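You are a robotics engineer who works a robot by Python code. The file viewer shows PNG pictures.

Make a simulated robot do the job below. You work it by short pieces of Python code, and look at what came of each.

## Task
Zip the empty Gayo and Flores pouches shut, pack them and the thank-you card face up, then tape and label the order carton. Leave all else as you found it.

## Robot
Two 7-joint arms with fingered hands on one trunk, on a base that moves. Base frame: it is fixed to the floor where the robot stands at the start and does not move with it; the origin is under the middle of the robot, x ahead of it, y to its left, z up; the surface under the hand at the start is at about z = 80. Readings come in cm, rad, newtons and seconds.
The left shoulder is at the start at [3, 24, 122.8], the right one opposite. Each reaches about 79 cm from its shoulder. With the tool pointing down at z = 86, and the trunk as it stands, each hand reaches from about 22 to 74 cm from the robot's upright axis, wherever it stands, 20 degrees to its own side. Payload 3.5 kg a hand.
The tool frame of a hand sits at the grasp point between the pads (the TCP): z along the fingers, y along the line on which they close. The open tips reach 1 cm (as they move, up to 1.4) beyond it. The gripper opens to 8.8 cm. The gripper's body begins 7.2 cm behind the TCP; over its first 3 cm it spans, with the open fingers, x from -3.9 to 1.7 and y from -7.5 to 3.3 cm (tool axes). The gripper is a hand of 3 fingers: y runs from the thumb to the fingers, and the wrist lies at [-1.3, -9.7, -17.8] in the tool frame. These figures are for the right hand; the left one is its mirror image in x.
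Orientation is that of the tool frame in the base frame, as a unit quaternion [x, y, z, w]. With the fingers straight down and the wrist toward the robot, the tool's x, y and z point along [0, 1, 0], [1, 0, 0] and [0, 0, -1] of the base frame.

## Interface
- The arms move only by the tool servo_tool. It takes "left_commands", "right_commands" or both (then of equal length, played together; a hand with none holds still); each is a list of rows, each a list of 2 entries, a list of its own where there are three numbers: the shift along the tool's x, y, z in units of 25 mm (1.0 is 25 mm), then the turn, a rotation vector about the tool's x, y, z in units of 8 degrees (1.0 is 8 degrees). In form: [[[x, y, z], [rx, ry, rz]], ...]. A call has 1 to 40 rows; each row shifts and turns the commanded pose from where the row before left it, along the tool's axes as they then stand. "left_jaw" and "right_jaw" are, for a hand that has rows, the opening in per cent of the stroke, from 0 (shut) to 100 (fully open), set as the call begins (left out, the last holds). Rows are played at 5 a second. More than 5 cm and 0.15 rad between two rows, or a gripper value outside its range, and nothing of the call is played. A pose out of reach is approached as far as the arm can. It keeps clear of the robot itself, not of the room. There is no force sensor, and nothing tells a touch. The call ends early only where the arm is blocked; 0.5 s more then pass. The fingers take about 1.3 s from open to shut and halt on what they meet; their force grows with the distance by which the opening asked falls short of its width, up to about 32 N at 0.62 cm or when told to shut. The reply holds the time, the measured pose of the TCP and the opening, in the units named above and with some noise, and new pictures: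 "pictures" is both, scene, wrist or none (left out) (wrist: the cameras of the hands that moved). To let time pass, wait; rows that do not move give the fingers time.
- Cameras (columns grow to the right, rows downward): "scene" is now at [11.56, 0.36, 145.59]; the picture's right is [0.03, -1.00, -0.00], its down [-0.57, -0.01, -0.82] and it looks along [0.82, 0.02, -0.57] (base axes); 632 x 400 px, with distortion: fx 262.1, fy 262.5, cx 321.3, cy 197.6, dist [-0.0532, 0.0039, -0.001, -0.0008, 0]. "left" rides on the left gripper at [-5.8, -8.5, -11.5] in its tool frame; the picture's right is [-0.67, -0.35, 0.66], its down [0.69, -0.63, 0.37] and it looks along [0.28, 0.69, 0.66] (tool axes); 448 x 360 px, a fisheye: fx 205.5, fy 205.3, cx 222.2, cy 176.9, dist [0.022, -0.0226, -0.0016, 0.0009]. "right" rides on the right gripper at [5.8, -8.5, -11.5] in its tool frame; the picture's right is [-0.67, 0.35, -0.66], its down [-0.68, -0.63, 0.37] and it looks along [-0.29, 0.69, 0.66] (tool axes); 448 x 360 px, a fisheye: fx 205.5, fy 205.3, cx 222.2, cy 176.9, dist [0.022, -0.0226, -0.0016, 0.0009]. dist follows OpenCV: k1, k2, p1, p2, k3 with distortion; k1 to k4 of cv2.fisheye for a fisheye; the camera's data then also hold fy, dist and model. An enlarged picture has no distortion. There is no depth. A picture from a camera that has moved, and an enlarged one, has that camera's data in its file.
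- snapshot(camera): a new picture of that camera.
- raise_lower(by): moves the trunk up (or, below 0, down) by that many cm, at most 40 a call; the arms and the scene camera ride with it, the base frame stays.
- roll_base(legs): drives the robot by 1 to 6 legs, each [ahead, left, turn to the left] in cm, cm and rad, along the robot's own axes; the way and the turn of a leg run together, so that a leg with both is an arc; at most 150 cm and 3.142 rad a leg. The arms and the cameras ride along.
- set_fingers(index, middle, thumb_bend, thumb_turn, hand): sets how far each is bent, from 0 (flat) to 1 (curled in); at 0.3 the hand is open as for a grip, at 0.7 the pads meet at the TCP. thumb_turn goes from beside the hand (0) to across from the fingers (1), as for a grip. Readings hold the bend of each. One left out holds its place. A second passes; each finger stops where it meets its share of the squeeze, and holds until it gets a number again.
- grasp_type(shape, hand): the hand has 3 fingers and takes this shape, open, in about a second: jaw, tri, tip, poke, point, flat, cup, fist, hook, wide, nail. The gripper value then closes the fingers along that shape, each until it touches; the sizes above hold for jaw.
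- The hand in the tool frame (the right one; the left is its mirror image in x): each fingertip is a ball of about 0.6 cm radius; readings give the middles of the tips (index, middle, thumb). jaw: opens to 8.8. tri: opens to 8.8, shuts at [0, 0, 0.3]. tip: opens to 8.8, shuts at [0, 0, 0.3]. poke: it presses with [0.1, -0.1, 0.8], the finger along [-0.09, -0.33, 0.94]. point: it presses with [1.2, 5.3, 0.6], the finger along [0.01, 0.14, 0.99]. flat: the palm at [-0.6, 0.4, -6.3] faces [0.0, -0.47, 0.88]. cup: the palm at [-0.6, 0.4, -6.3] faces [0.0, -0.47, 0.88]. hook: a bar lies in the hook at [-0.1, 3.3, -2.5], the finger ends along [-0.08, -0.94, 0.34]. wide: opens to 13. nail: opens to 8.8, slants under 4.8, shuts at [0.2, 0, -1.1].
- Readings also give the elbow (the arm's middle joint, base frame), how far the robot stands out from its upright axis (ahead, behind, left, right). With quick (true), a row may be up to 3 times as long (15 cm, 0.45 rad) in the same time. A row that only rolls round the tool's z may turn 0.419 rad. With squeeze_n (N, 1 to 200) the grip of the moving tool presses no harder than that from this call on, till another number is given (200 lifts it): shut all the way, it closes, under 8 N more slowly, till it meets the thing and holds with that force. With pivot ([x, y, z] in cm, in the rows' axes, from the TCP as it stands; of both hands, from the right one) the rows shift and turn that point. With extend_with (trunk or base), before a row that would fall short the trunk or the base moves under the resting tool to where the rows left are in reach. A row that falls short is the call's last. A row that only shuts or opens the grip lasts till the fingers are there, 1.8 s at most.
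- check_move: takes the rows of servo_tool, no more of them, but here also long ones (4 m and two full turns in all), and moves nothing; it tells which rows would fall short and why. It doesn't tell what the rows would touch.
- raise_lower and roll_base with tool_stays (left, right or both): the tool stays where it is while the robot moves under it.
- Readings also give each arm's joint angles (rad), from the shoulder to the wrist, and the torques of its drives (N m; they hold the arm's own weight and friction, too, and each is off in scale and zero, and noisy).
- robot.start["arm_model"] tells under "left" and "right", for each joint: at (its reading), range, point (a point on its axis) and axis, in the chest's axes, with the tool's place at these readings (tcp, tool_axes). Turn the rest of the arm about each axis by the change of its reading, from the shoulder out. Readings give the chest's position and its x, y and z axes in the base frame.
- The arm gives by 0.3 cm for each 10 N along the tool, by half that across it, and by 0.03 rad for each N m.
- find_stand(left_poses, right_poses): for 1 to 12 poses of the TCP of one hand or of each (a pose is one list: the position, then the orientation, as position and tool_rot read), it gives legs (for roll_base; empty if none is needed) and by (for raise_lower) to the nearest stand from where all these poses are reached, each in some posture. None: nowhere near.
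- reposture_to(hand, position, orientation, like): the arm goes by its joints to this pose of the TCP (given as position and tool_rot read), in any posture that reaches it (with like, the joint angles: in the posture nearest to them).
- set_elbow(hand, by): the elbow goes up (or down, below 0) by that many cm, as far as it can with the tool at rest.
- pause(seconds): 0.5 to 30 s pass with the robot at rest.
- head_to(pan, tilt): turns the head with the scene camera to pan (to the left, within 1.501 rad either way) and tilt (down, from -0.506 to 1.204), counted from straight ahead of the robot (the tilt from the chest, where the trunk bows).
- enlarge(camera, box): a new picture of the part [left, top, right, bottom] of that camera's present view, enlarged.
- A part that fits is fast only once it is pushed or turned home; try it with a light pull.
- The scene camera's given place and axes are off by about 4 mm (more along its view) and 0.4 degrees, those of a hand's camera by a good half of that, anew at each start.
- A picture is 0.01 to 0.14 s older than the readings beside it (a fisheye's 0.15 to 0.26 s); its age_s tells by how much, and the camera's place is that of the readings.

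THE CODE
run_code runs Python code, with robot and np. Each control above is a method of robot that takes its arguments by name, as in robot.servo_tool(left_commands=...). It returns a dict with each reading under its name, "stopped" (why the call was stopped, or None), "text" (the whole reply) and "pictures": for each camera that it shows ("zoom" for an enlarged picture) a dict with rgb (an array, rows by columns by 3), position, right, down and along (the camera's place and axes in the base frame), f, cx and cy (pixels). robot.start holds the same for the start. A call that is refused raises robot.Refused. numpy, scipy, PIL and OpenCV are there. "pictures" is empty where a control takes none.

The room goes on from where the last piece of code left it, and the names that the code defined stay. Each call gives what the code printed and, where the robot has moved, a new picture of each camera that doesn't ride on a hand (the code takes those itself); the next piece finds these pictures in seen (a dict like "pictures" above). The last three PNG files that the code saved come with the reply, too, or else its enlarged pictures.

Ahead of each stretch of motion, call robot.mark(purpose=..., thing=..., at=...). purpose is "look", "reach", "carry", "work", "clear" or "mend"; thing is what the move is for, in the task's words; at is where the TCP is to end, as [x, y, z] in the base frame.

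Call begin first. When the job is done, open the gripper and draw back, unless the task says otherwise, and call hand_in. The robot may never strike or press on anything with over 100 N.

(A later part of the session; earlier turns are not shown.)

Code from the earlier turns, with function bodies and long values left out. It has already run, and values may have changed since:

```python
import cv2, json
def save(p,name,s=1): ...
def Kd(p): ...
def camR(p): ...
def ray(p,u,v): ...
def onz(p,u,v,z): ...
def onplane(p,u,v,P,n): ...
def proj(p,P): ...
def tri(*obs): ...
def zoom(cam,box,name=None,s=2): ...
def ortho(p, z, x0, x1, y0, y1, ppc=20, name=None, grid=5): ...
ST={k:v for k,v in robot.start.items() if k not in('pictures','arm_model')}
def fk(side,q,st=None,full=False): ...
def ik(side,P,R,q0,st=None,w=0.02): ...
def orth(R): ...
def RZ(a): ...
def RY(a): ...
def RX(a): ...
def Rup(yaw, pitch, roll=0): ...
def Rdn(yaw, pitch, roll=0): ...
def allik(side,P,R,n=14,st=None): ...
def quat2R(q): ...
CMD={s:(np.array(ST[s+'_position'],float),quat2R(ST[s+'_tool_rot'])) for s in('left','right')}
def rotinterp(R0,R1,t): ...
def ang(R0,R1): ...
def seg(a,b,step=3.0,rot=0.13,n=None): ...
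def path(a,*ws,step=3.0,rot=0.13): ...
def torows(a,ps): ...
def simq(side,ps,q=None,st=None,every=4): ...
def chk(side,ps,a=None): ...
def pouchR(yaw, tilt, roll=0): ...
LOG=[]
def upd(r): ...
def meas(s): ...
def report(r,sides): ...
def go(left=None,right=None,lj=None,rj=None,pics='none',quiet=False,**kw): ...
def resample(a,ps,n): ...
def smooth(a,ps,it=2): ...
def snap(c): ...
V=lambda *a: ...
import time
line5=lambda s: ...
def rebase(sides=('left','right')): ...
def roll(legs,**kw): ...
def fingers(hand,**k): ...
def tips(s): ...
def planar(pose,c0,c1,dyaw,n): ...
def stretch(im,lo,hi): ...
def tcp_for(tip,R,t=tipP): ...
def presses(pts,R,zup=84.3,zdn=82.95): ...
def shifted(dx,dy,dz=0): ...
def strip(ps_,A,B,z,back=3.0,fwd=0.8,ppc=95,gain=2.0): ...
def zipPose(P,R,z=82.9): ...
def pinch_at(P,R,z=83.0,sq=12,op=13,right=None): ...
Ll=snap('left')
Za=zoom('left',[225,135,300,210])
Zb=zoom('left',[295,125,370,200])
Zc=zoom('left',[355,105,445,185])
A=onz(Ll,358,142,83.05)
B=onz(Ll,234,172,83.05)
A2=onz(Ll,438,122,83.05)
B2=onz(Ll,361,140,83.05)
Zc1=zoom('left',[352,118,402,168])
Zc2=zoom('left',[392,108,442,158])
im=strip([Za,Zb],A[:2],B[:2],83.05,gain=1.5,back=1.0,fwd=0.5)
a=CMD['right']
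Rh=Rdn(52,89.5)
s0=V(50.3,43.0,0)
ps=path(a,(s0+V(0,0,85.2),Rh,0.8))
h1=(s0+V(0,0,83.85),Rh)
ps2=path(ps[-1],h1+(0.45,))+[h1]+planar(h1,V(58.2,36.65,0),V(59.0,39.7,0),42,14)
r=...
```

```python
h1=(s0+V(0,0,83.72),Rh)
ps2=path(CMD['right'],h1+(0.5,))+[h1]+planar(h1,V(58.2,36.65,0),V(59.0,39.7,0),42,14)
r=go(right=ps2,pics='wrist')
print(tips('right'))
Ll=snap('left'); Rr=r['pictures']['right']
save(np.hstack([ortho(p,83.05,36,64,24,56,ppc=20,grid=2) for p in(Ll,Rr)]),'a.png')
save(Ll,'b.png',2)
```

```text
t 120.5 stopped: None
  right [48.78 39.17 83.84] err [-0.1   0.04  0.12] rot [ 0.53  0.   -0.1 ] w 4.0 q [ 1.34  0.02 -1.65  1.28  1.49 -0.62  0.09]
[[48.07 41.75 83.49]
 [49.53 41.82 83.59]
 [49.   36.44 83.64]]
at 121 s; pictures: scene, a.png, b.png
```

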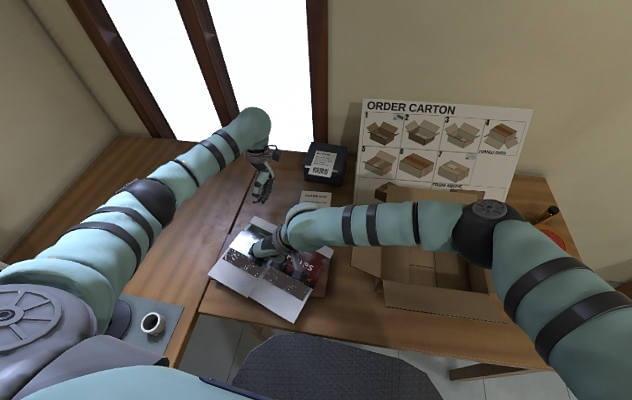

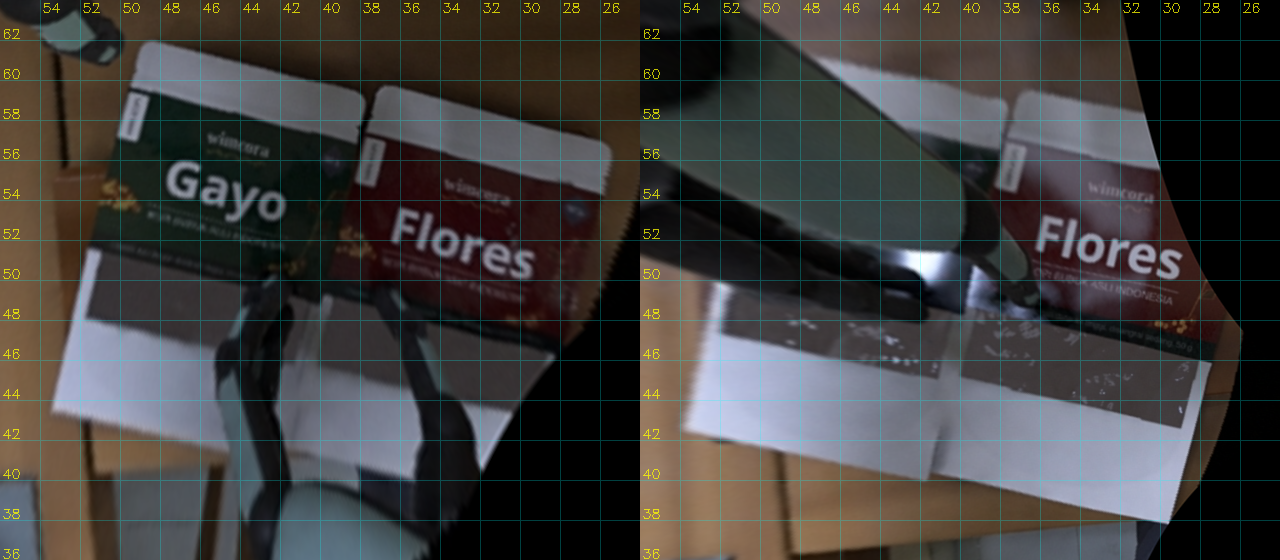

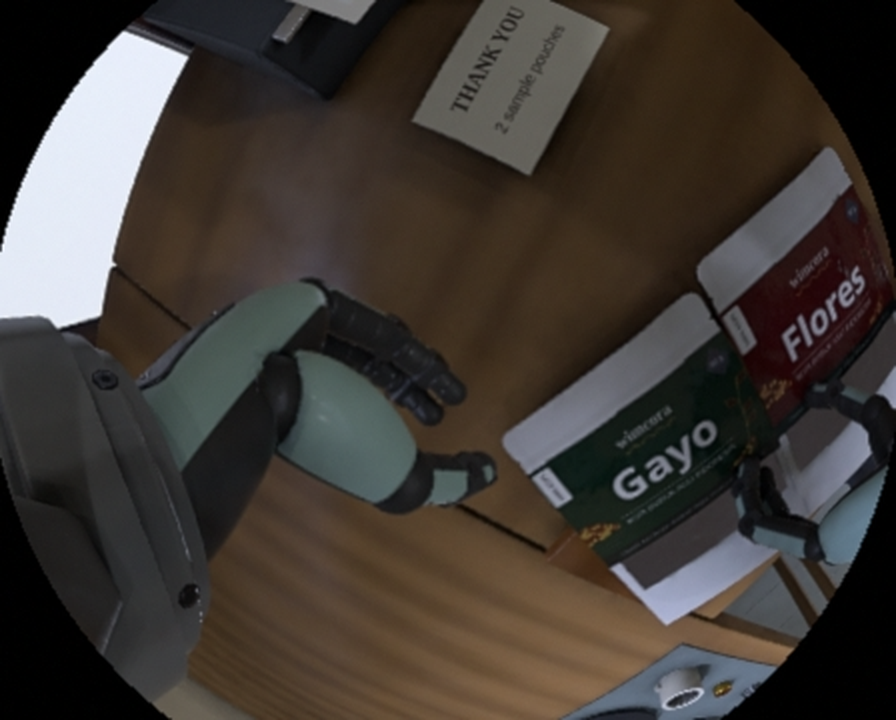

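```python
a=CMD['right']; h1=(a[0]+V(0,0,-0.13),a[1])
ps2=[h1]+planar(h1,V(48.8,39.2,0),V(48.6,38.7,0),17,7)
r=chk('right',ps2)
if 'every row' in r['text']:
    r=go(right=ps2)
    r=go(right=[CMD['right']]*2,rj=63,pics='wrist')
    print(tips('right'))
    Ll=snap('left'); Rr=r['pictures']['right']
    save(np.hstack([ortho(p,83.05,36,64,24,56,ppc=20,grid=2) for p in(Ll,Rr)]),'a.png')
    save(Ll,'b.png',2)
```

```text
every row is in reach
right fingertips at the last pose, as now bent (base frame): [[47.3, 40.9, 83.4], [48.6, 41.4, 83.4], [49.6, 36.2, 83.4]]
t 126.2 stopped: None
  right [48.7  38.65 83.73] err [ 0.   -0.01  0.14] rot [-0.08  0.24 -0.38] w 3.96 q [ 1.27 -0.01 -1.53  1.16  1.87 -0.83 -0.49]
t 127.7 stopped: None
  right [48.69 38.63 83.73] err [-0.01 -0.03  0.14] rot [ 0.03  0.26 -0.38] w 5.58 q [ 1.27 -0.01 -1.53  1.16  1.87 -0.83 -0.49]
[[47.03 41.53 83.54]
 [48.4  42.01 83.49]
 [49.84 35.48 83.36]]
at 128 s; pictures: scene, a.png, b.png
```

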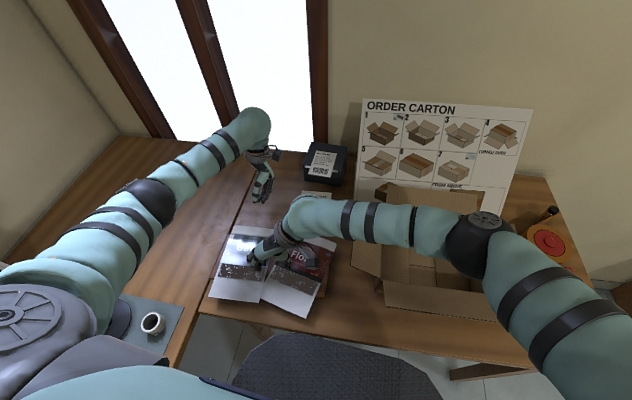

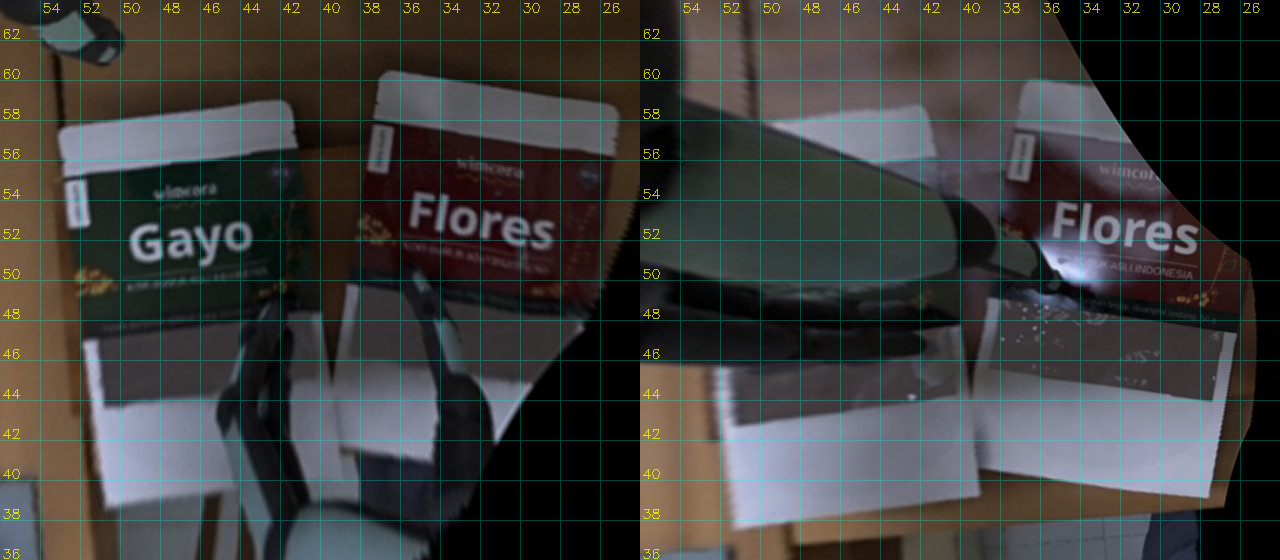

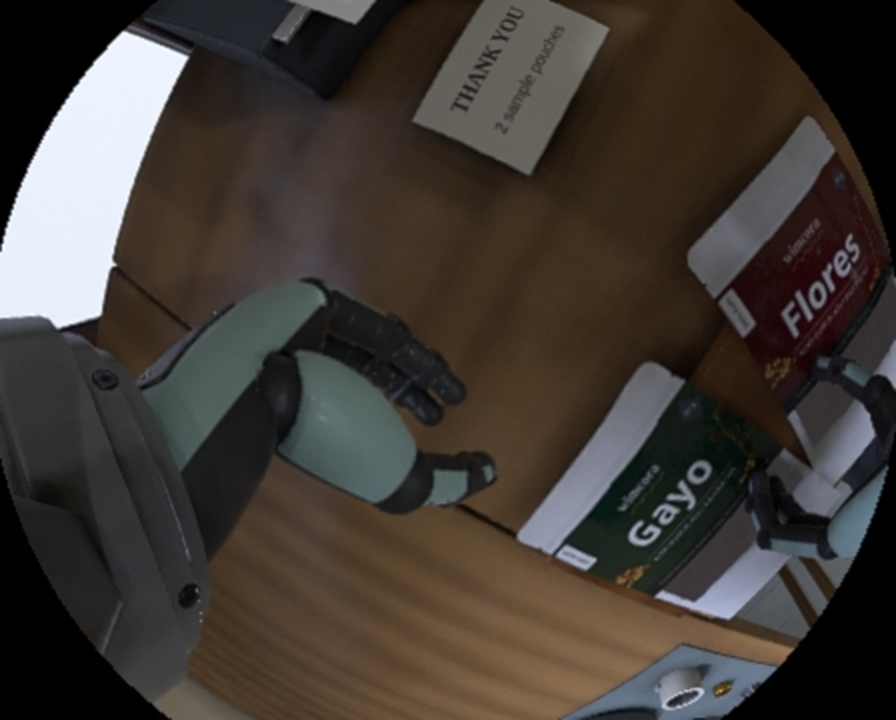

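```python
a=CMD['right']; fm=a[0]+a[1]@V(-0.2,3.4,0.3)
h1=(a[0]+V(0.7,0,0),a[1]); fm=fm+V(0.7,0,0)
Rt=a[1]@RX(4.5)
if (Rt@V(0,-6.8,0))[2]<0: Rt=a[1]@RX(-4.5)
h2=(fm+V(0,0,0.03)-Rt@V(-0.2,3.4,0.3),Rt)
psR=path(a,h1+(0.35,),h2+(0.15,))
chk('right',psR)
Rf=Rup(186,21)
b=CMD['left']
psL=smooth(b,path(b,(V(61.0,51.2,85),Rup(182,27),1.5),(V(60.0,51.3,83.1),Rf,1.0)),1)
chk('left',psL)
robot.mark(purpose='reach',thing='Gayo pouch zip',at=[56.8,51.3,83.1])
r=go(right=psR,left=psL,lj=15,pics='wrist')
print(tips('right'))
Ll=r['pictures']['left']; Rr=r['pictures']['right']
ZL=zoom('left',[190,130,340,270],'b.png')
ZP=zoom('scene',[200,210,300,290])
save(np.hstack([ortho(p,83.05,46,62,36,56,ppc=30,grid=1) for p in(ZL,ZP)]),'a.png')
```

```text
every row is in reach
right fingertips at the last pose, as now bent (base frame): [[47.8, 41.6, 83.4], [49.1, 42.1, 83.4], [50.6, 35.4, 83.9]]
every row is in reach
left fingertips at the last pose, as now bent (base frame): [[60.3, 50.8, 81.5], [60.1, 52.1, 81.4], [59.1, 51.1, 84.8]]
t 133.3 stopped: None
  left [60.06 51.19 83.19] err [ 0.06 -0.11  0.09] rot [0.08 0.18 0.14] w 1.48 q [ 0.95  0.55 -0.69  0.5   1.91 -2.29  0.95]
  right [49.33 38.77 84.15] err [-0.05  0.08  0.26] rot [ 0.37  0.11 -0.13] w 5.61 q [ 1.32 -0.04 -1.54  1.1   1.88 -0.89 -0.44]
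[[47.75 41.58 83.51]
 [48.92 42.37 83.57]
 [50.46 35.49 84.12]]
at 134 s; pictures: scene, b.png, a.png
```

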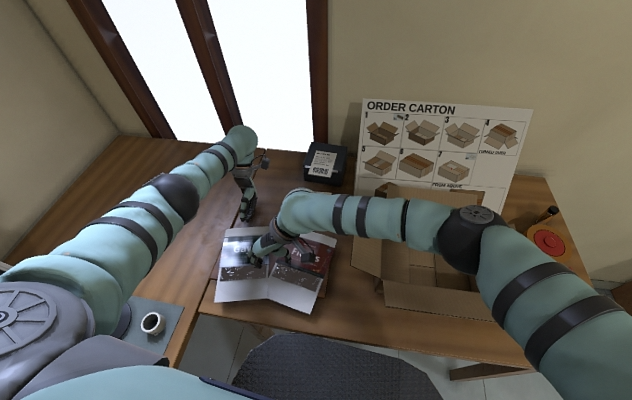

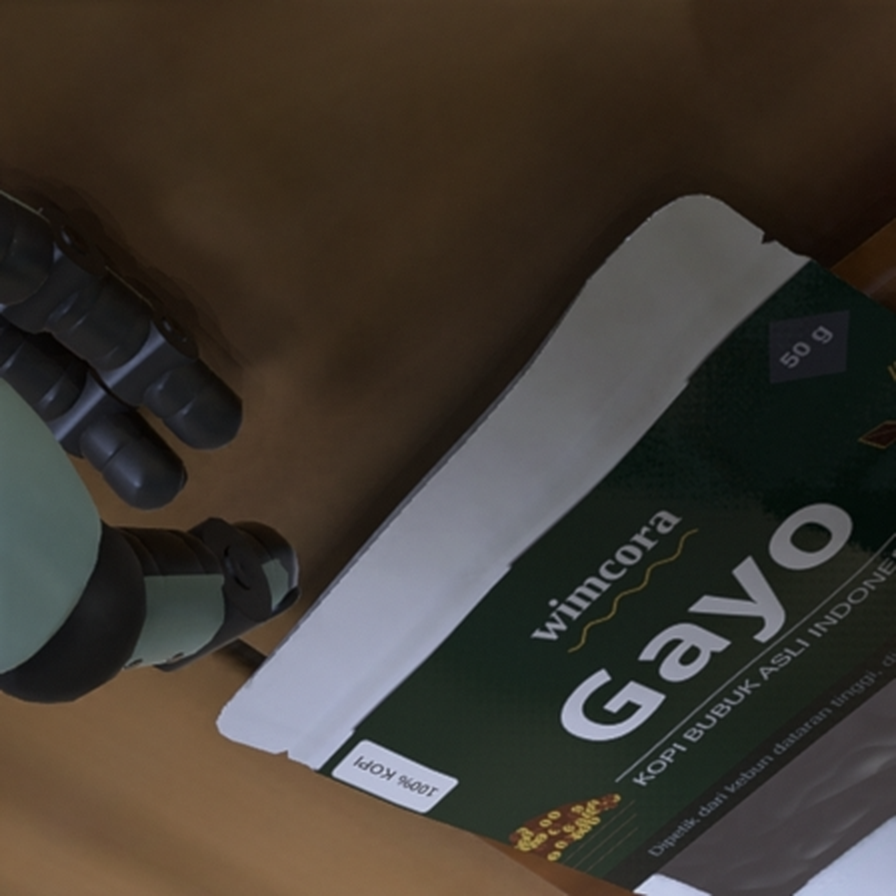

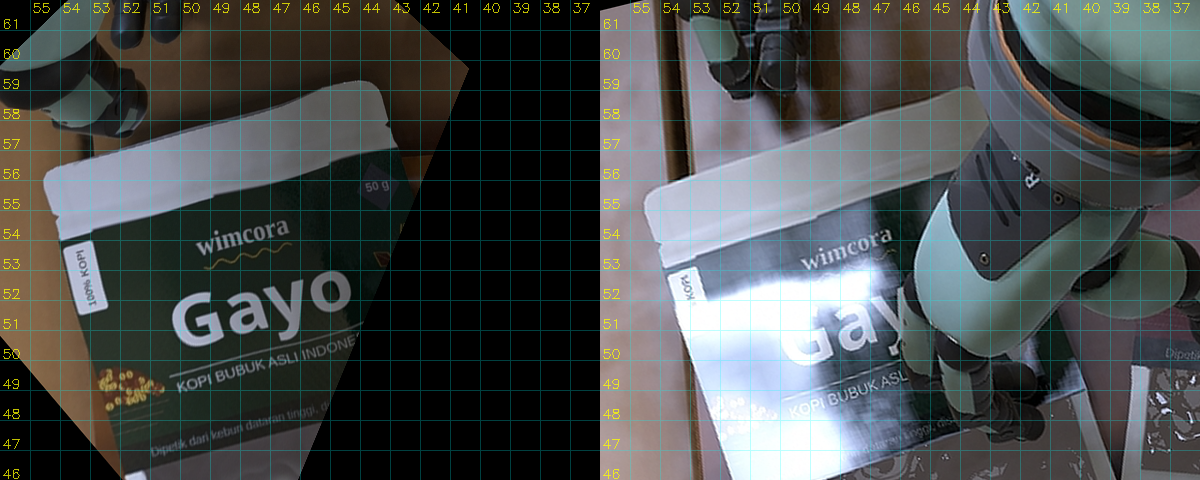

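```python
a=CMD['right']
r=go(right=path(a,(a[0]+V(0,0,1.3),a[1],0.7)),pics='wrist')
time.sleep(1.5)
Ll=snap('left'); Rr=snap('right')
ZL=zoom('left',[190,110,370,290],'b.png')
ZP=zoom('scene',[195,205,340,335])
save(np.hstack([ortho(p,83.05,34,64,22,58,ppc=20,grid=2) for p in(ZL,ZP)]),'a.png')
```

```text
t 138.2 stopped: None
  right [49.35 38.63 85.3 ] err [-0.03 -0.06  0.11] rot [-0.1   0.13 -0.25] w 5.4 q [ 1.34 -0.03 -1.54  1.14  1.89 -0.91 -0.41]
at 138 s; pictures: scene, b.png, a.png
```

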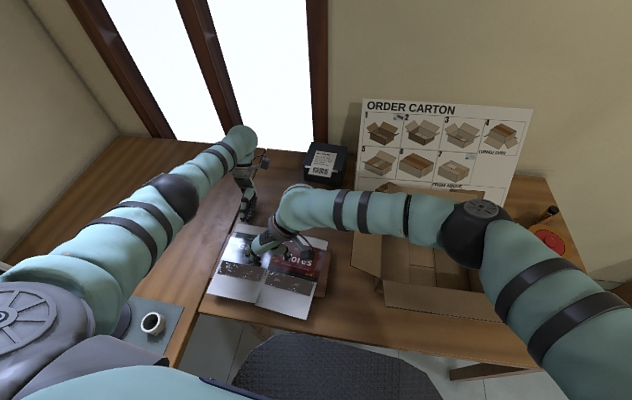

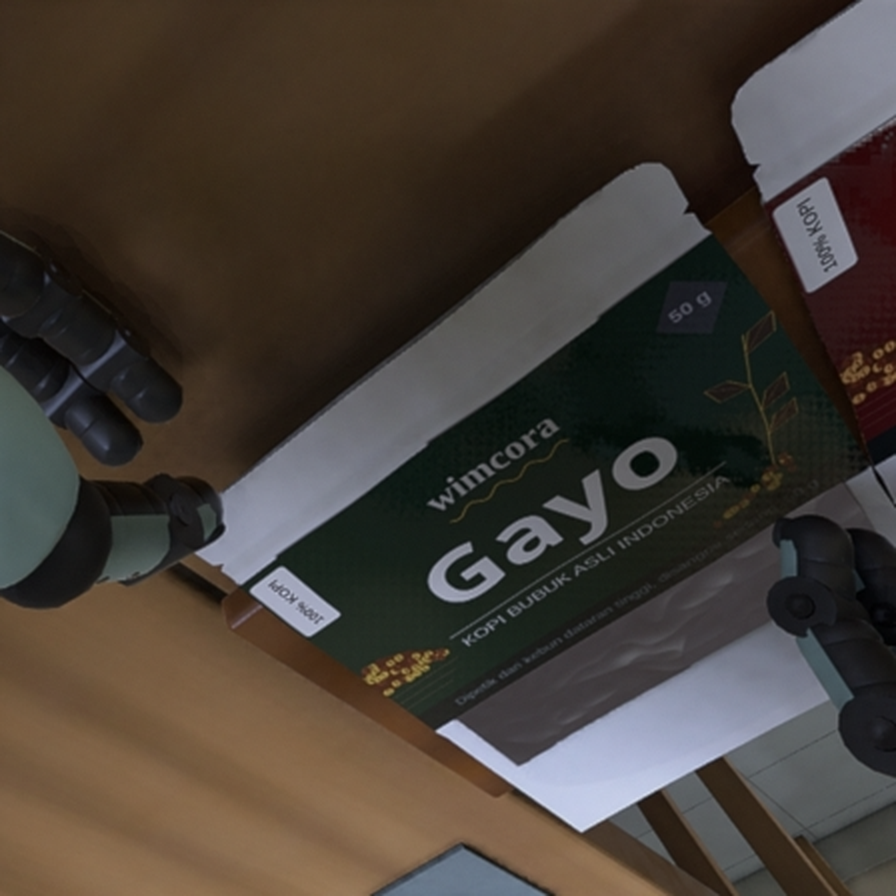

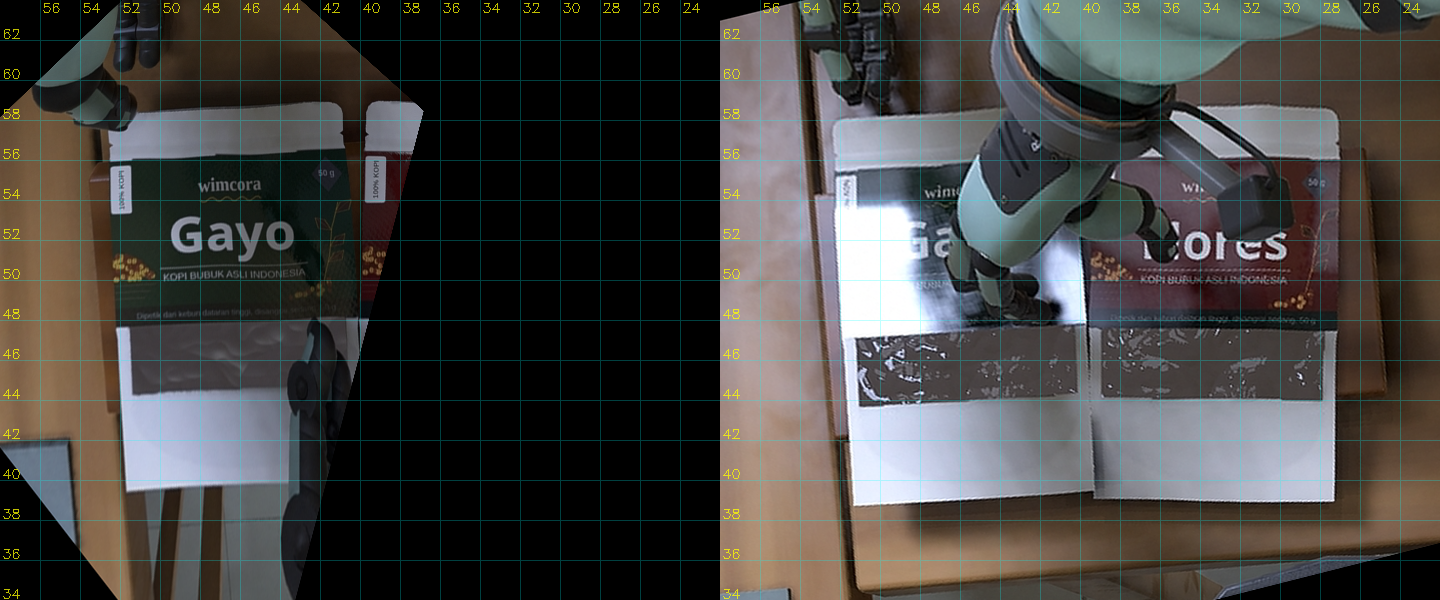

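```python
a=CMD['right']; Rh=Rdn(92,88.5); hP=V(50.3,45.0,0)
psR=smooth(a,path(a,(hP+V(0,-0.5,85.3),Rh,2.0),(hP+V(0,0,83.72),Rh,0.5)),1)+[(hP+V(0,0,83.72),Rh)]
r=chk('right',psR)
gLn=V(56.45,52.4,0); gRn=V(57.1,40.65,0)
nodes=lambda L,R_:[L+(R_-L)*k/7 for k in range(1,7)]
NG=nodes(gLn,gRn); print(NG)
Rf=Rup(184,21); pinchP=V(0.05,0,0.33)
if 'every row' in r['text']:
    robot.mark(purpose='work',thing='Gayo pouch zip',at=list(zipPose(NG[-1],Rf,82.95)[0]))
    b=CMD['left']; pL=zipPose(NG[0]+V(0,0.15,0),Rf,82.95)
    psL=[b]*3+path(b,pL,step=0.9)
    r=go(right=psR,left=psL,pics='wrist')
    print(tips('right'),tips('left'))
    ZL=zoom('left',[150,120,330,300],'b.png')
    ZP=zoom('scene',[195,205,340,335])
    save(np.hstack([ortho(p,83.05,44,62,36,56,ppc=30,grid=1) for p in(ZL,ZP)]),'a.png')
```

```text
every row is in reach
right fingertips at the last pose, as now bent (base frame): [[49.7, 48.3, 83.6], [51.1, 48.4, 83.6], [50.3, 41.5, 83.5]]
[array([56.54, 50.72,  0.  ]), array([56.64, 49.04,  0.  ]), array([56.73, 47.36,  0.  ]), array([56.82, 45.69,  0.  ]), array([56.91, 44.01,  0.  ]), array([57.01, 42.33,  0.  ])]
t 140.3 stopped: None
  left [56.75 50.75 83.16] err [-0.1  -0.09  0.09] rot [ 0.24 -0.04  0.07] w 1.48 q [ 0.79  0.67 -0.7   0.9   2.05 -2.38  1.19]
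  right [50.39 44.99 84.01] err [ 0.09 -0.01  0.29] rot [-0.01 -0.02 -0.28] w 5.64 q [ 1.35 -0.2  -1.6   0.93  1.69 -0.64 -0.11]
[[49.79 48.27 83.89]
 [51.22 48.42 83.78]
 [50.56 41.55 83.58]] [[56.98 50.3  81.84]
 [56.77 51.58 81.9 ]
 [56.01 50.69 84.41]]
at 141 s; pictures: scene, b.png, a.png
```

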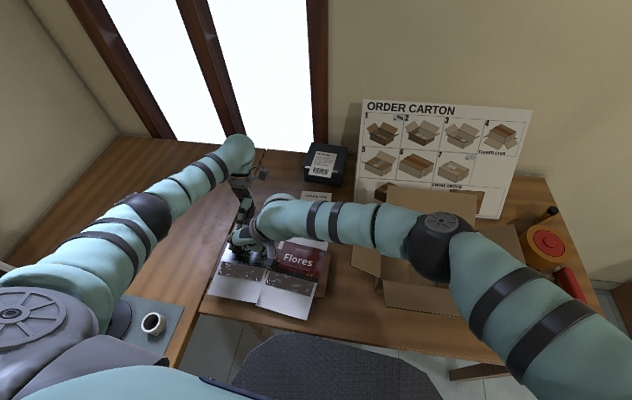

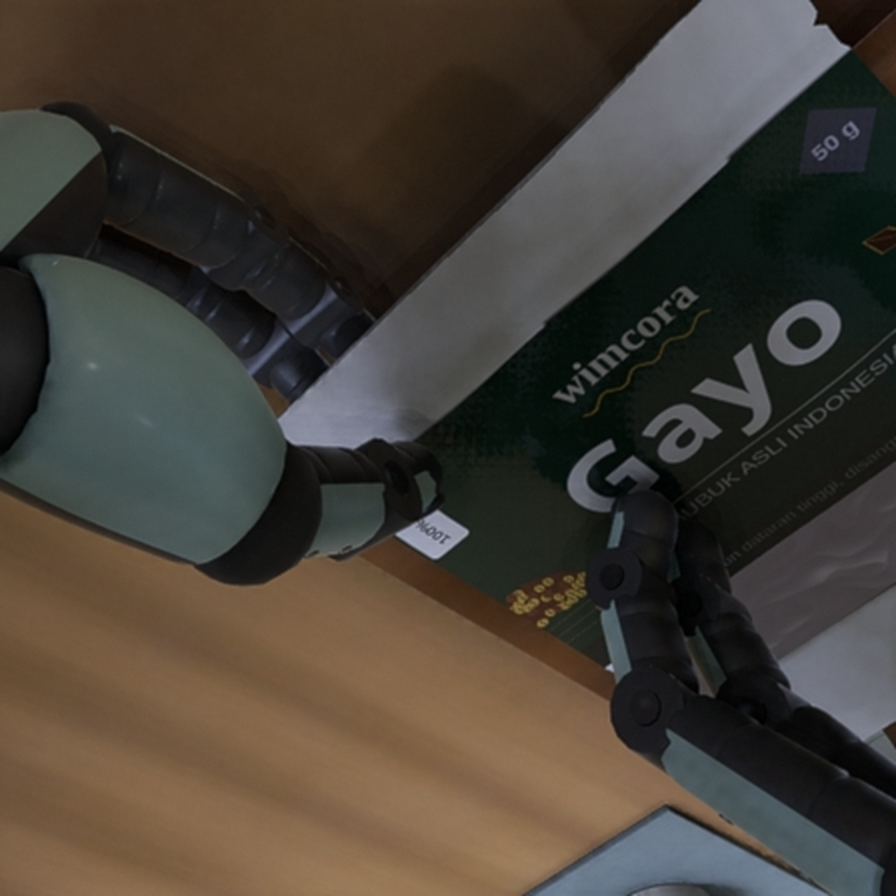

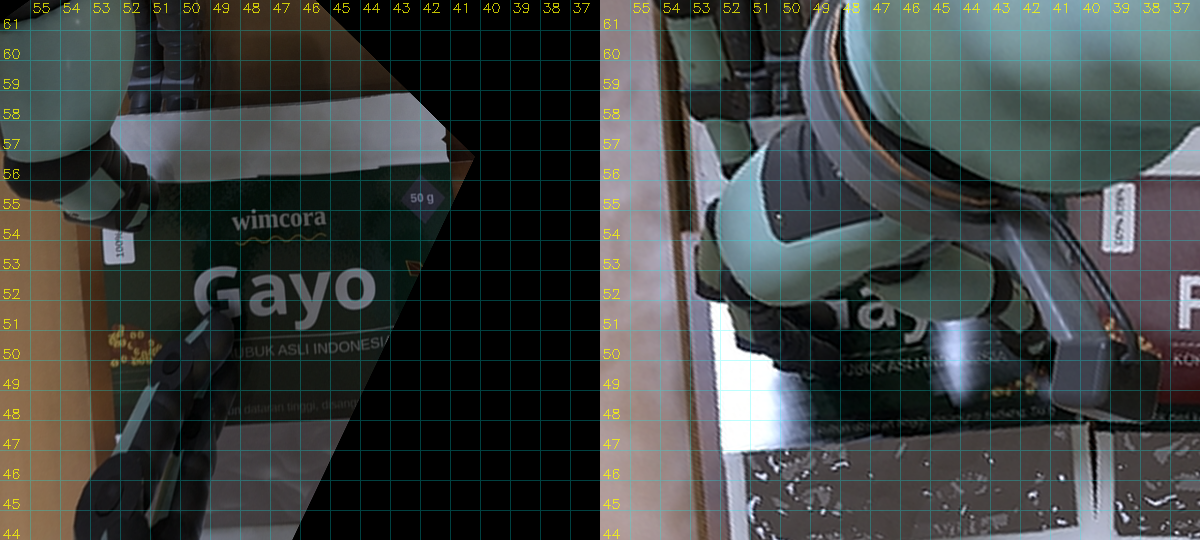

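```python
a=CMD['right']; tt=V(0,-3.4,0.3); th=a[0]+a[1]@tt
Rt=Rdn(92,90.5); h2=(th+V(0,0,0.04)-Rt@tt,Rt)
r=go(right=[h2,h2])
NG=nodes(V(56.45,52.85,0),V(57.2,41.2,0))
def pinch(P,R,z=82.95,sq=7):
    p=zipPose(P,R,z)
    if np.linalg.norm(p[0]-CMD['left'][0])>0.05: go(left=path(CMD['left'],p,step=0.9),quiet=True)
    r=go(left=[p],lj=0,squeeze_n=sq,quiet=True); ft=ST['left_fingertips']
    r=go(left=[p],lj=15,quiet=True)
    print(r['time_s'],meas('left')[0]-p[0],ft,ST['left_width'])
pinch(NG[0],Rf)
ZL=zoom('left',[150,120,330,300],'b.png')
print(tips('right'))
save(ortho(ZL,83.05,48,62,38,56,ppc=40,grid=1),'a.png')
```

```text
t 141.5 stopped: None
  right [50.26 45.06 83.92] err [-0.04  0.05  0.28] rot [ 0.39 -0.1  -0.17] w 5.57 q [ 1.35 -0.22 -1.6   0.9   1.7  -0.67 -0.11]
144.6 [-0.12 -0.15  0.15] [[-0.5, 0.35, 0.51], [0.93, 0.15, 0.49], [0.03, -0.81, 0.36]] 1.17
[[49.68 46.72 83.64]
 [51.1  47.08 83.62]
 [50.2  43.49 83.91]]
at 145 s; pictures: scene, b.png, a.png
```

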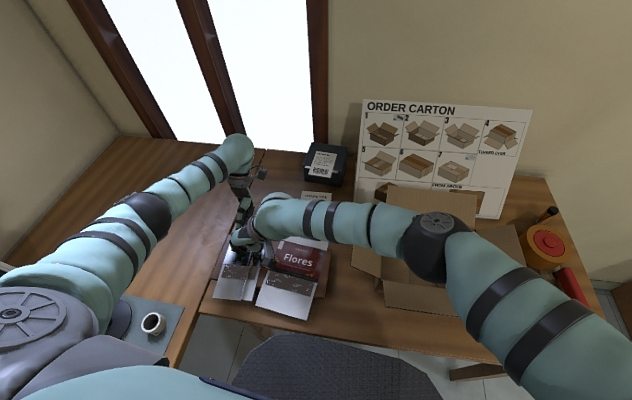

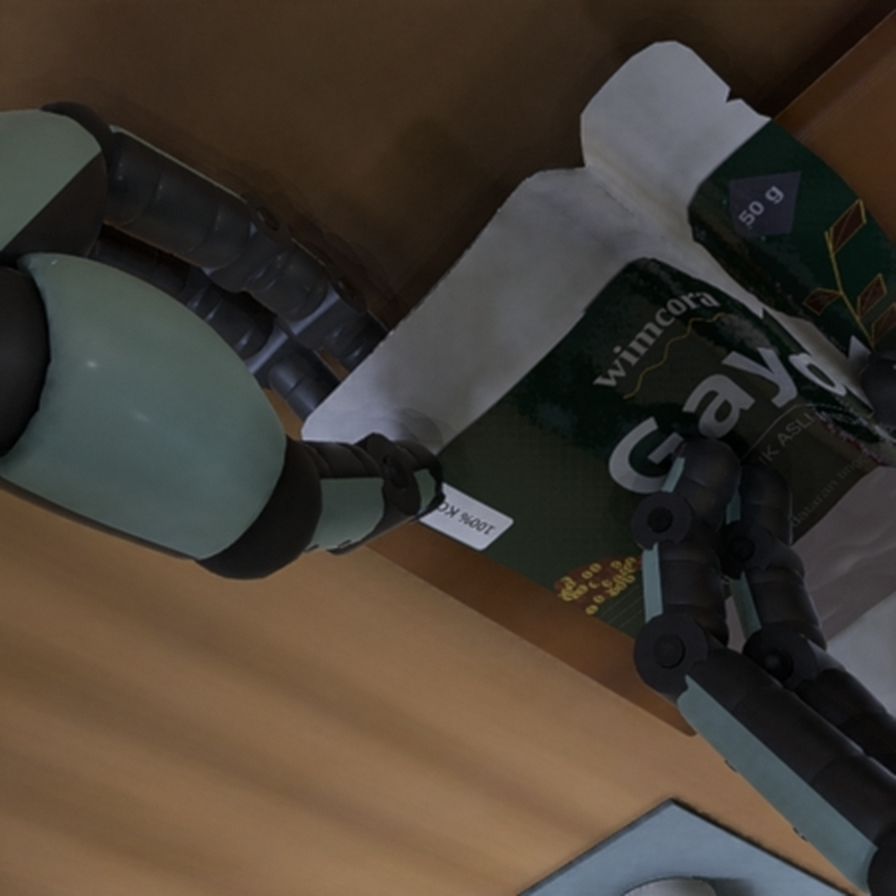

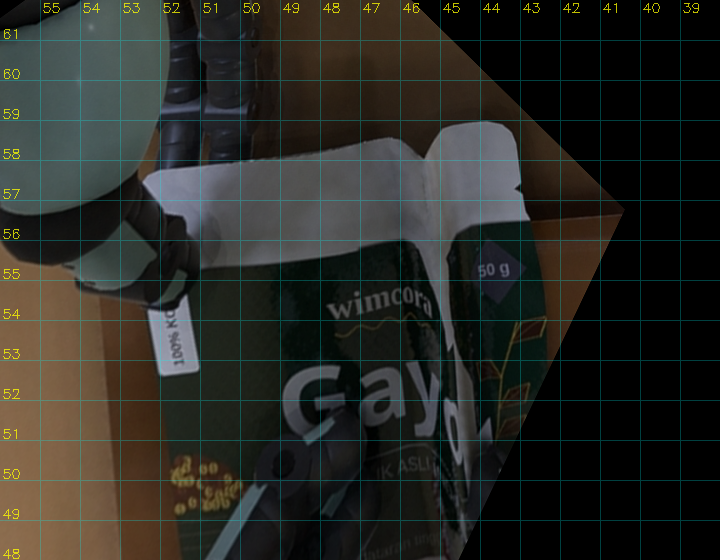

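```python
for l in LOG[-5:]: print(l['time_s'],l['right_width'],l['right_bend'],l['right_fingertips'],l['right_position'],l['left_width'])
robot.mark(purpose='mend',thing='Gayo pouch',at=list(CMD['right'][0]))
r=go(right=[CMD['right']]*2,rj=63,squeeze_n=200)
print(tips('right'))
a=CMD['right']
r=go(right=path(a,(a[0]+V(0,0,0.9),a[1],0.5)))
time.sleep(1)
ZL=zoom('left',[150,120,330,300],'b.png')
ZP=zoom('scene',[195,205,340,335])
save(np.hstack([ortho(p,83.05,36,62,30,56,ppc=25,grid=1) for p in(ZL,ZP)]),'a.png')
```

```text
140.3 5.64 [0.45, 0.44, 0.44, 0.99] [[0.5, 3.29, 0.21], [-0.93, 3.4, 0.32], [-0.07, -3.45, 0.34]] [50.39, 44.99, 84.01] 1.48
141.5 5.57 [0.45, 0.44, 0.45, 0.99] [[0.5, 3.29, 0.21], [-0.93, 3.4, 0.32], [0.17, -3.55, 0.22]] [50.26, 45.06, 83.92] 1.48
142.2 5.67 [0.45, 0.44, 0.44, 0.99] [[0.67, 3.4, 0.33], [-0.93, 3.4, 0.32], [-0.05, -3.43, 0.22]] [50.26, 45.06, 83.91] 1.48
143.3 5.71 [0.45, 0.44, 0.43, 0.99] [[0.43, 3.38, 0.3], [-0.93, 3.4, 0.32], [-0.05, -3.43, 0.22]] [50.23, 45.08, 83.9] 0.0
144.6 2.68 [0.61, 0.58, 0.58, 1.0] [[0.52, 1.64, 0.28], [-0.91, 1.95, 0.3], [0.1, -1.61, 0.03]] [50.25, 45.1, 83.93] 1.17
t 145.4 stopped: None
  right [50.26 45.07 83.88] err [-0.04  0.06  0.24] rot [ 0.16 -0.22 -0.17] w 2.49 q [ 1.36 -0.22 -1.6   0.9   1.7  -0.67 -0.1 ]
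[[49.69 46.69 83.59]
 [51.05 46.92 83.6 ]
 [50.33 43.18 83.73]]
t 146.3 stopped: None
  right [50.33 44.99 84.52] err [ 0.03 -0.02 -0.02] rot [ 0.04 -0.11 -0.17] w 3.44 q [ 1.37 -0.21 -1.6   0.92  1.7  -0.68 -0.08]
at 147 s; pictures: scene, b.png, a.png
```

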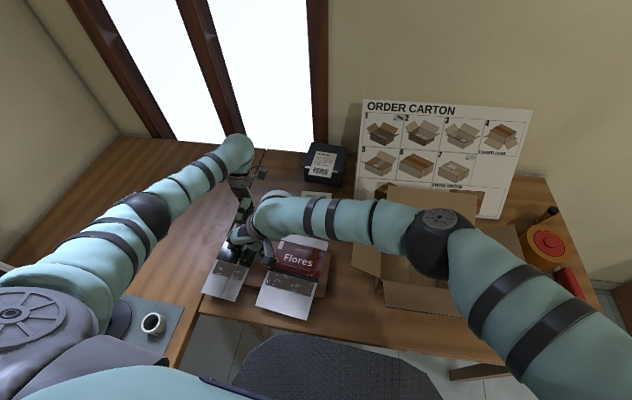

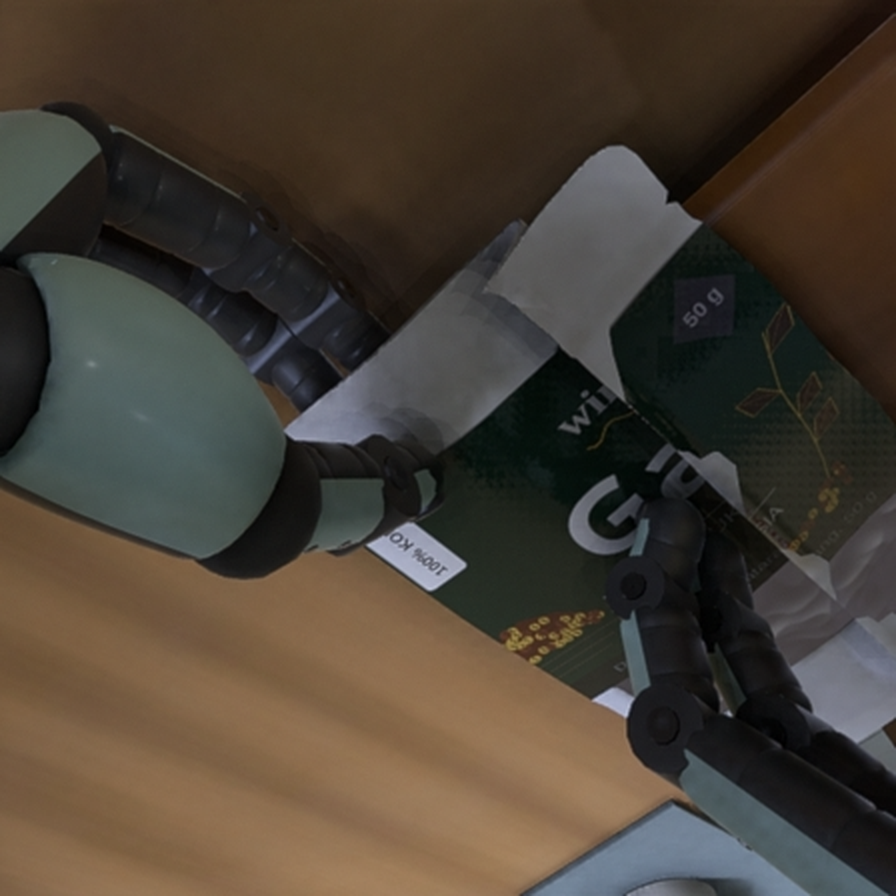

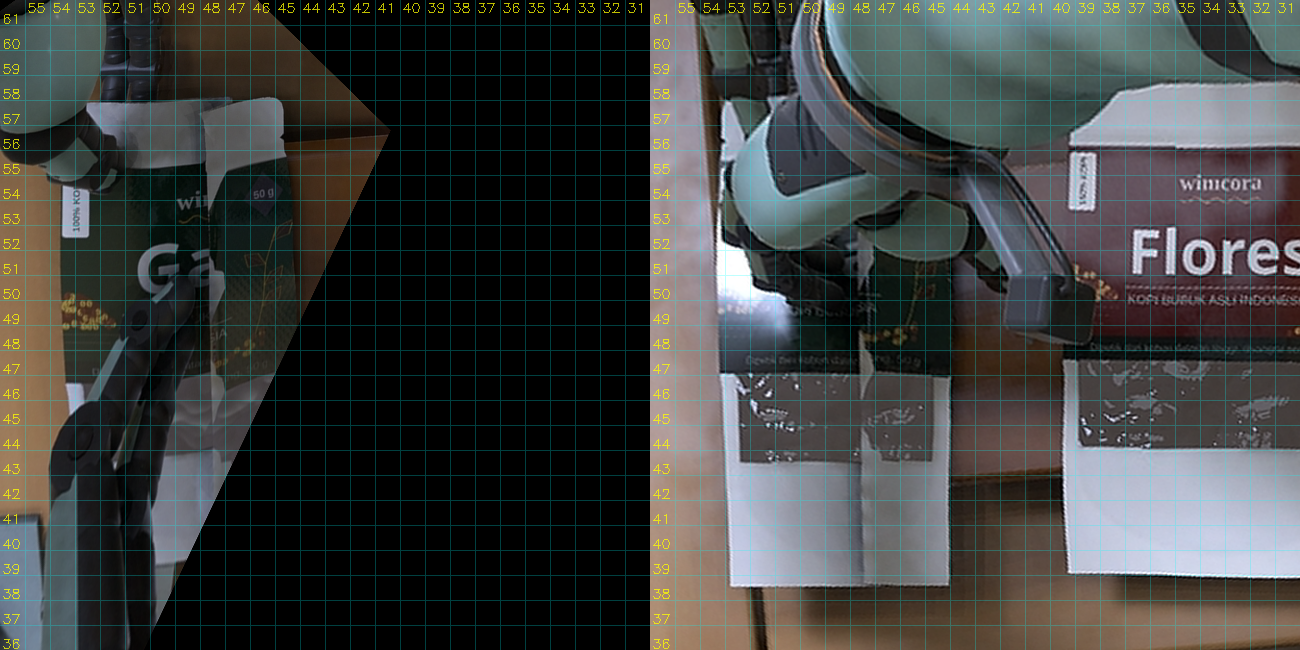

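```python
for yaw,pitch,hP in [(88,88,V(50,47.0,0)),(80,88,V(50,47.0,0)),(80,88,V(52,47.0,0)),(88,87,V(51,47.0,0))]:
    Rh=Rdn(yaw,pitch); print(yaw,pitch,hP)
    r=chk('right',path(CMD['right'],(hP+V(0,0,85),Rh),(hP+V(0,0,83.7),Rh)))
print(r.keys())
Rr=snap('right'); save(Rr,'a.png',2)
Zr=zoom('right',[110,130,300,300],'b.png')
```

```text
88 88 [50. 47.  0.]
every row is in reach
right fingertips at the last pose, as now bent (base frame): [[49.6, 50.3, 83.6], [51.0, 50.3, 83.6], [49.9, 43.6, 83.5]]
80 88 [50. 47.  0.]
every row is in reach
right fingertips at the last pose, as now bent (base frame): [[50.1, 50.3, 83.6], [51.5, 50.1, 83.6], [49.4, 43.6, 83.5]]
80 88 [52. 47.  0.]
every row is in reach
right fingertips at the last pose, as now bent (base frame): [[52.1, 50.3, 83.6], [53.5, 50.1, 83.6], [51.4, 43.6, 83.5]]
88 87 [51. 47.  0.]
every row is in reach
right fingertips at the last pose, as now bent (base frame): [[50.6, 50.3, 83.7], [52.0, 50.3, 83.7], [50.9, 43.6, 83.4]]
dict_keys(['stopped', 'text', 'every row is in reach', 'right fingertips at the last pose, as now bent (base frame)', 'pictures'])
at 147 s; pictures: scene, a.png, b.png
```

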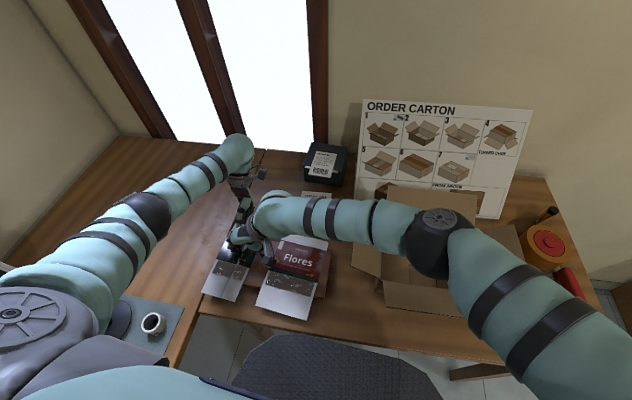

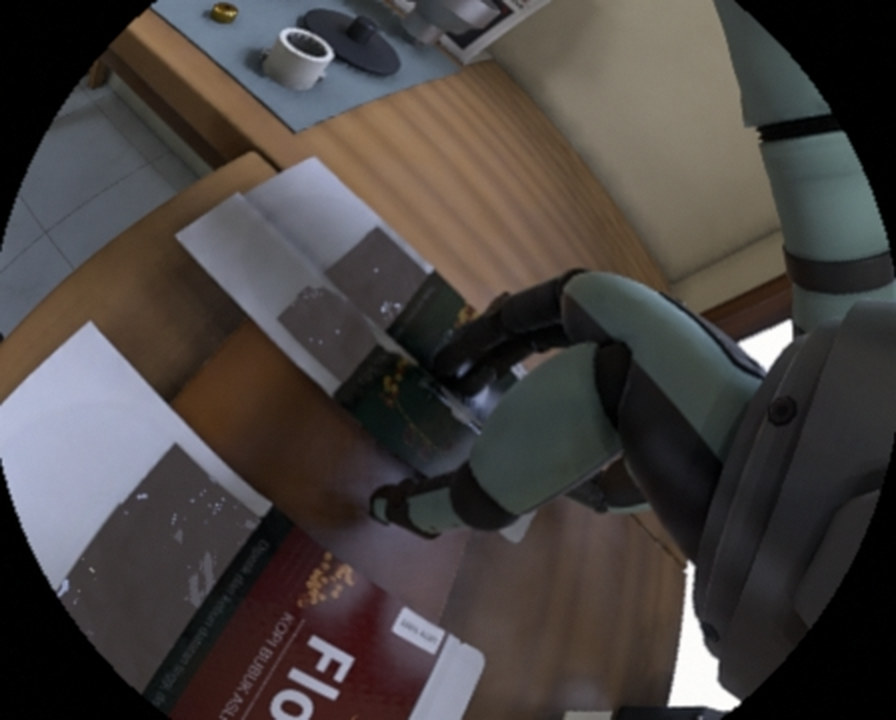

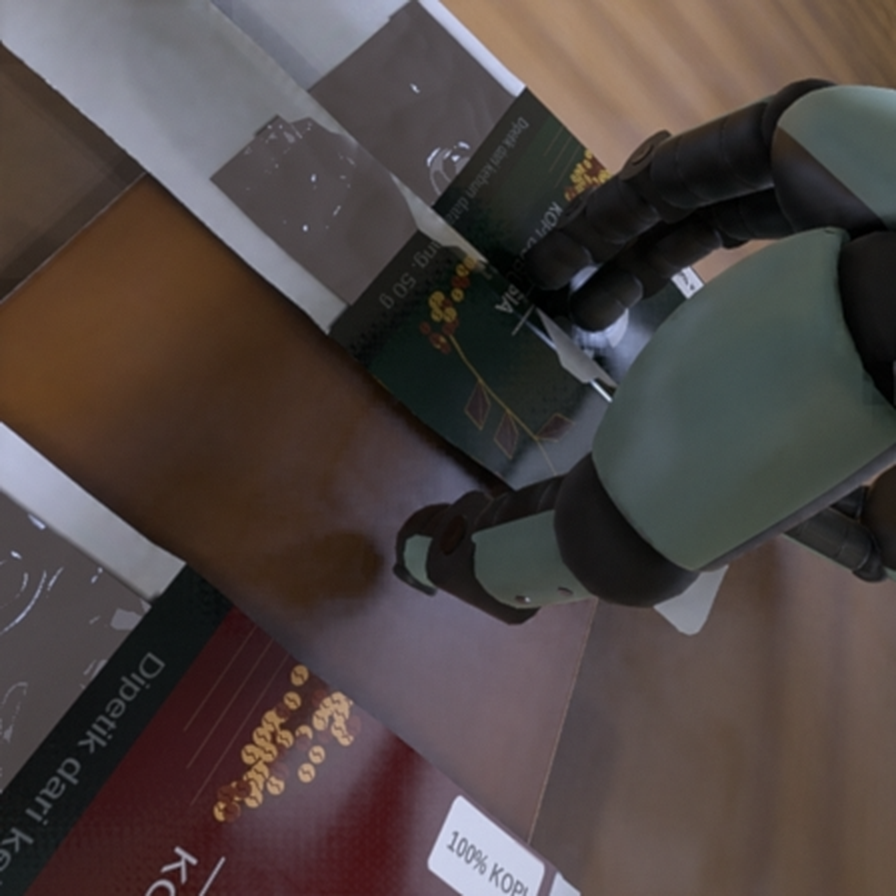

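```python
a=CMD['right']; Rh=Rdn(88,88.3); hP=V(50.5,47.1,0)
r=go(right=path(a,(V(50.4,45.8,85.2),Rh,0.6),(hP+V(0,0,85.0),Rh,0.5),(hP+V(0,0,84.6),Rh,0.4)),rj=30)
print(tips('right'))
r=go(right=path(CMD['right'],(hP+V(0,0,83.72),Rh,0.45)))
print(tips('right'))
r=go(right=path(CMD['right'],(hP+V(0,-1.7,83.75),Rdn(88,89.5),0.6)),rj=68)
print(tips('right'))
a=CMD['right']
r=go(right=path(a,(a[0]+V(0,0,1.0),a[1],0.5)))
time.sleep(1)
ZL=zoom('left',[150,120,330,300],'b.png')
ZP=zoom('scene',[195,205,340,335])
save(np.hstack([ortho(p,83.05,36,62,30,56,ppc=25,grid=1) for p in(ZL,ZP)]),'a.png')
```

```text
t 148.4 stopped: None
  right [50.54 47.16 84.59] err [ 0.04  0.06 -0.01] rot [0.14 0.14 0.17] w 2.72 q [ 1.36 -0.27 -1.58  0.83  1.67 -0.64 -0.04]
[[50.2  49.08 84.35]
 [51.44 49.06 84.4 ]
 [50.44 45.24 84.31]]
time_s: 148.9
left_position: [56.77, 51.01, 83.2]
left_tool_rot: [0.56, 0.604, -0.414, -0.387]
left_width: 1.23
left_shape: jaw
left_bend: [0.63, 0.64, 0.64, 1.0]
left_fingertips: [[-0.51, 1.24, 0.35], [0.92, 1.31, 0.3], [0.03, -1.29, 0.3]]
left_joint angles: [0.796, 0.675, -0.703, 0.895, 2.053, -2.388, 1.182]
left_joint torques: [11.05, 5.09, 4.73, 2.8, 0.1, -0.07, -0.06]
left_elbow: [42.26, 56.27, 107.17]
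right_position: [50.47, 47.12, 84.19]
right_tool_rot: [0.017, 1.0, 0.016, -0.001]
right_width: 2.71
right_shape: jaw
right_bend: [0.58, 0.58, 0.57, 1.0]
right_fingertips: [[0.4, 1.9, 0.3], [-0.84, 1.92, 0.25], [0.04, -1.93, 0.22]]
right_joint angles: [1.351, -0.278, -1.583, 0.815, 1.669, -0.634, -0.066]
right_joint torques: [11.33, -0.53, 3.99, 1.03, -0.09, 0.42, 0.11]
right_elbow: [44.38, 10.59, 112.26]
right hand out of reach, approached as far as the arm can: row 2 (row 2: the arm would meet the robot's body; short by 0.4 cm and 0.0 rad)
right joints allow a turn about the tool's z of: [0.0, 0.0]
trunk travel left (down, up): [-30.5, 14.9]
robot x, y, heading: [17.03, 17.91, 0.002]
stands out: [58.8, 25.9, 45.7, 31.8]
chest position: [16.1, 18.09, 123.04]
chest axes: [[0.998, 0.0009, -0.063], [-0.0011, 1.0, -0.0019], [0.063, 0.002, 0.998]]
head pan, tilt: [0.25, 0.85]
t 148.9 stopped: None
  right [50.47 47.12 84.19] err [-0.03  0.02  0.47] rot [0.14 0.14 0.05] w 2.71 q [ 1.35 -0.28 -1.58  0.81  1.67 -0.63 -0.07]
[[50.13 49.04 83.95]
 [51.37 49.02 84.  ]
 [50.36 45.2  83.91]]
t 149.9 stopped: None
  right [50.37 45.5  83.86] err [-0.13  0.1   0.11] rot [ 0.41 -0.23 -0.29] w 5.78 q [ 1.36 -0.22 -1.62  0.92  1.61 -0.62  0.04]
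[[50.04 49.12 83.65]
 [51.39 49.13 83.57]
 [50.29 41.9  83.61]]
t 150.8 stopped: None
  right [50.45 45.35 84.78] err [-0.05 -0.05  0.03] rot [ 0.07 -0.22 -0.41] w 5.78 q [ 1.39 -0.2  -1.62  0.96  1.6  -0.64  0.07]
at 151 s; pictures: scene, b.png, a.png
```

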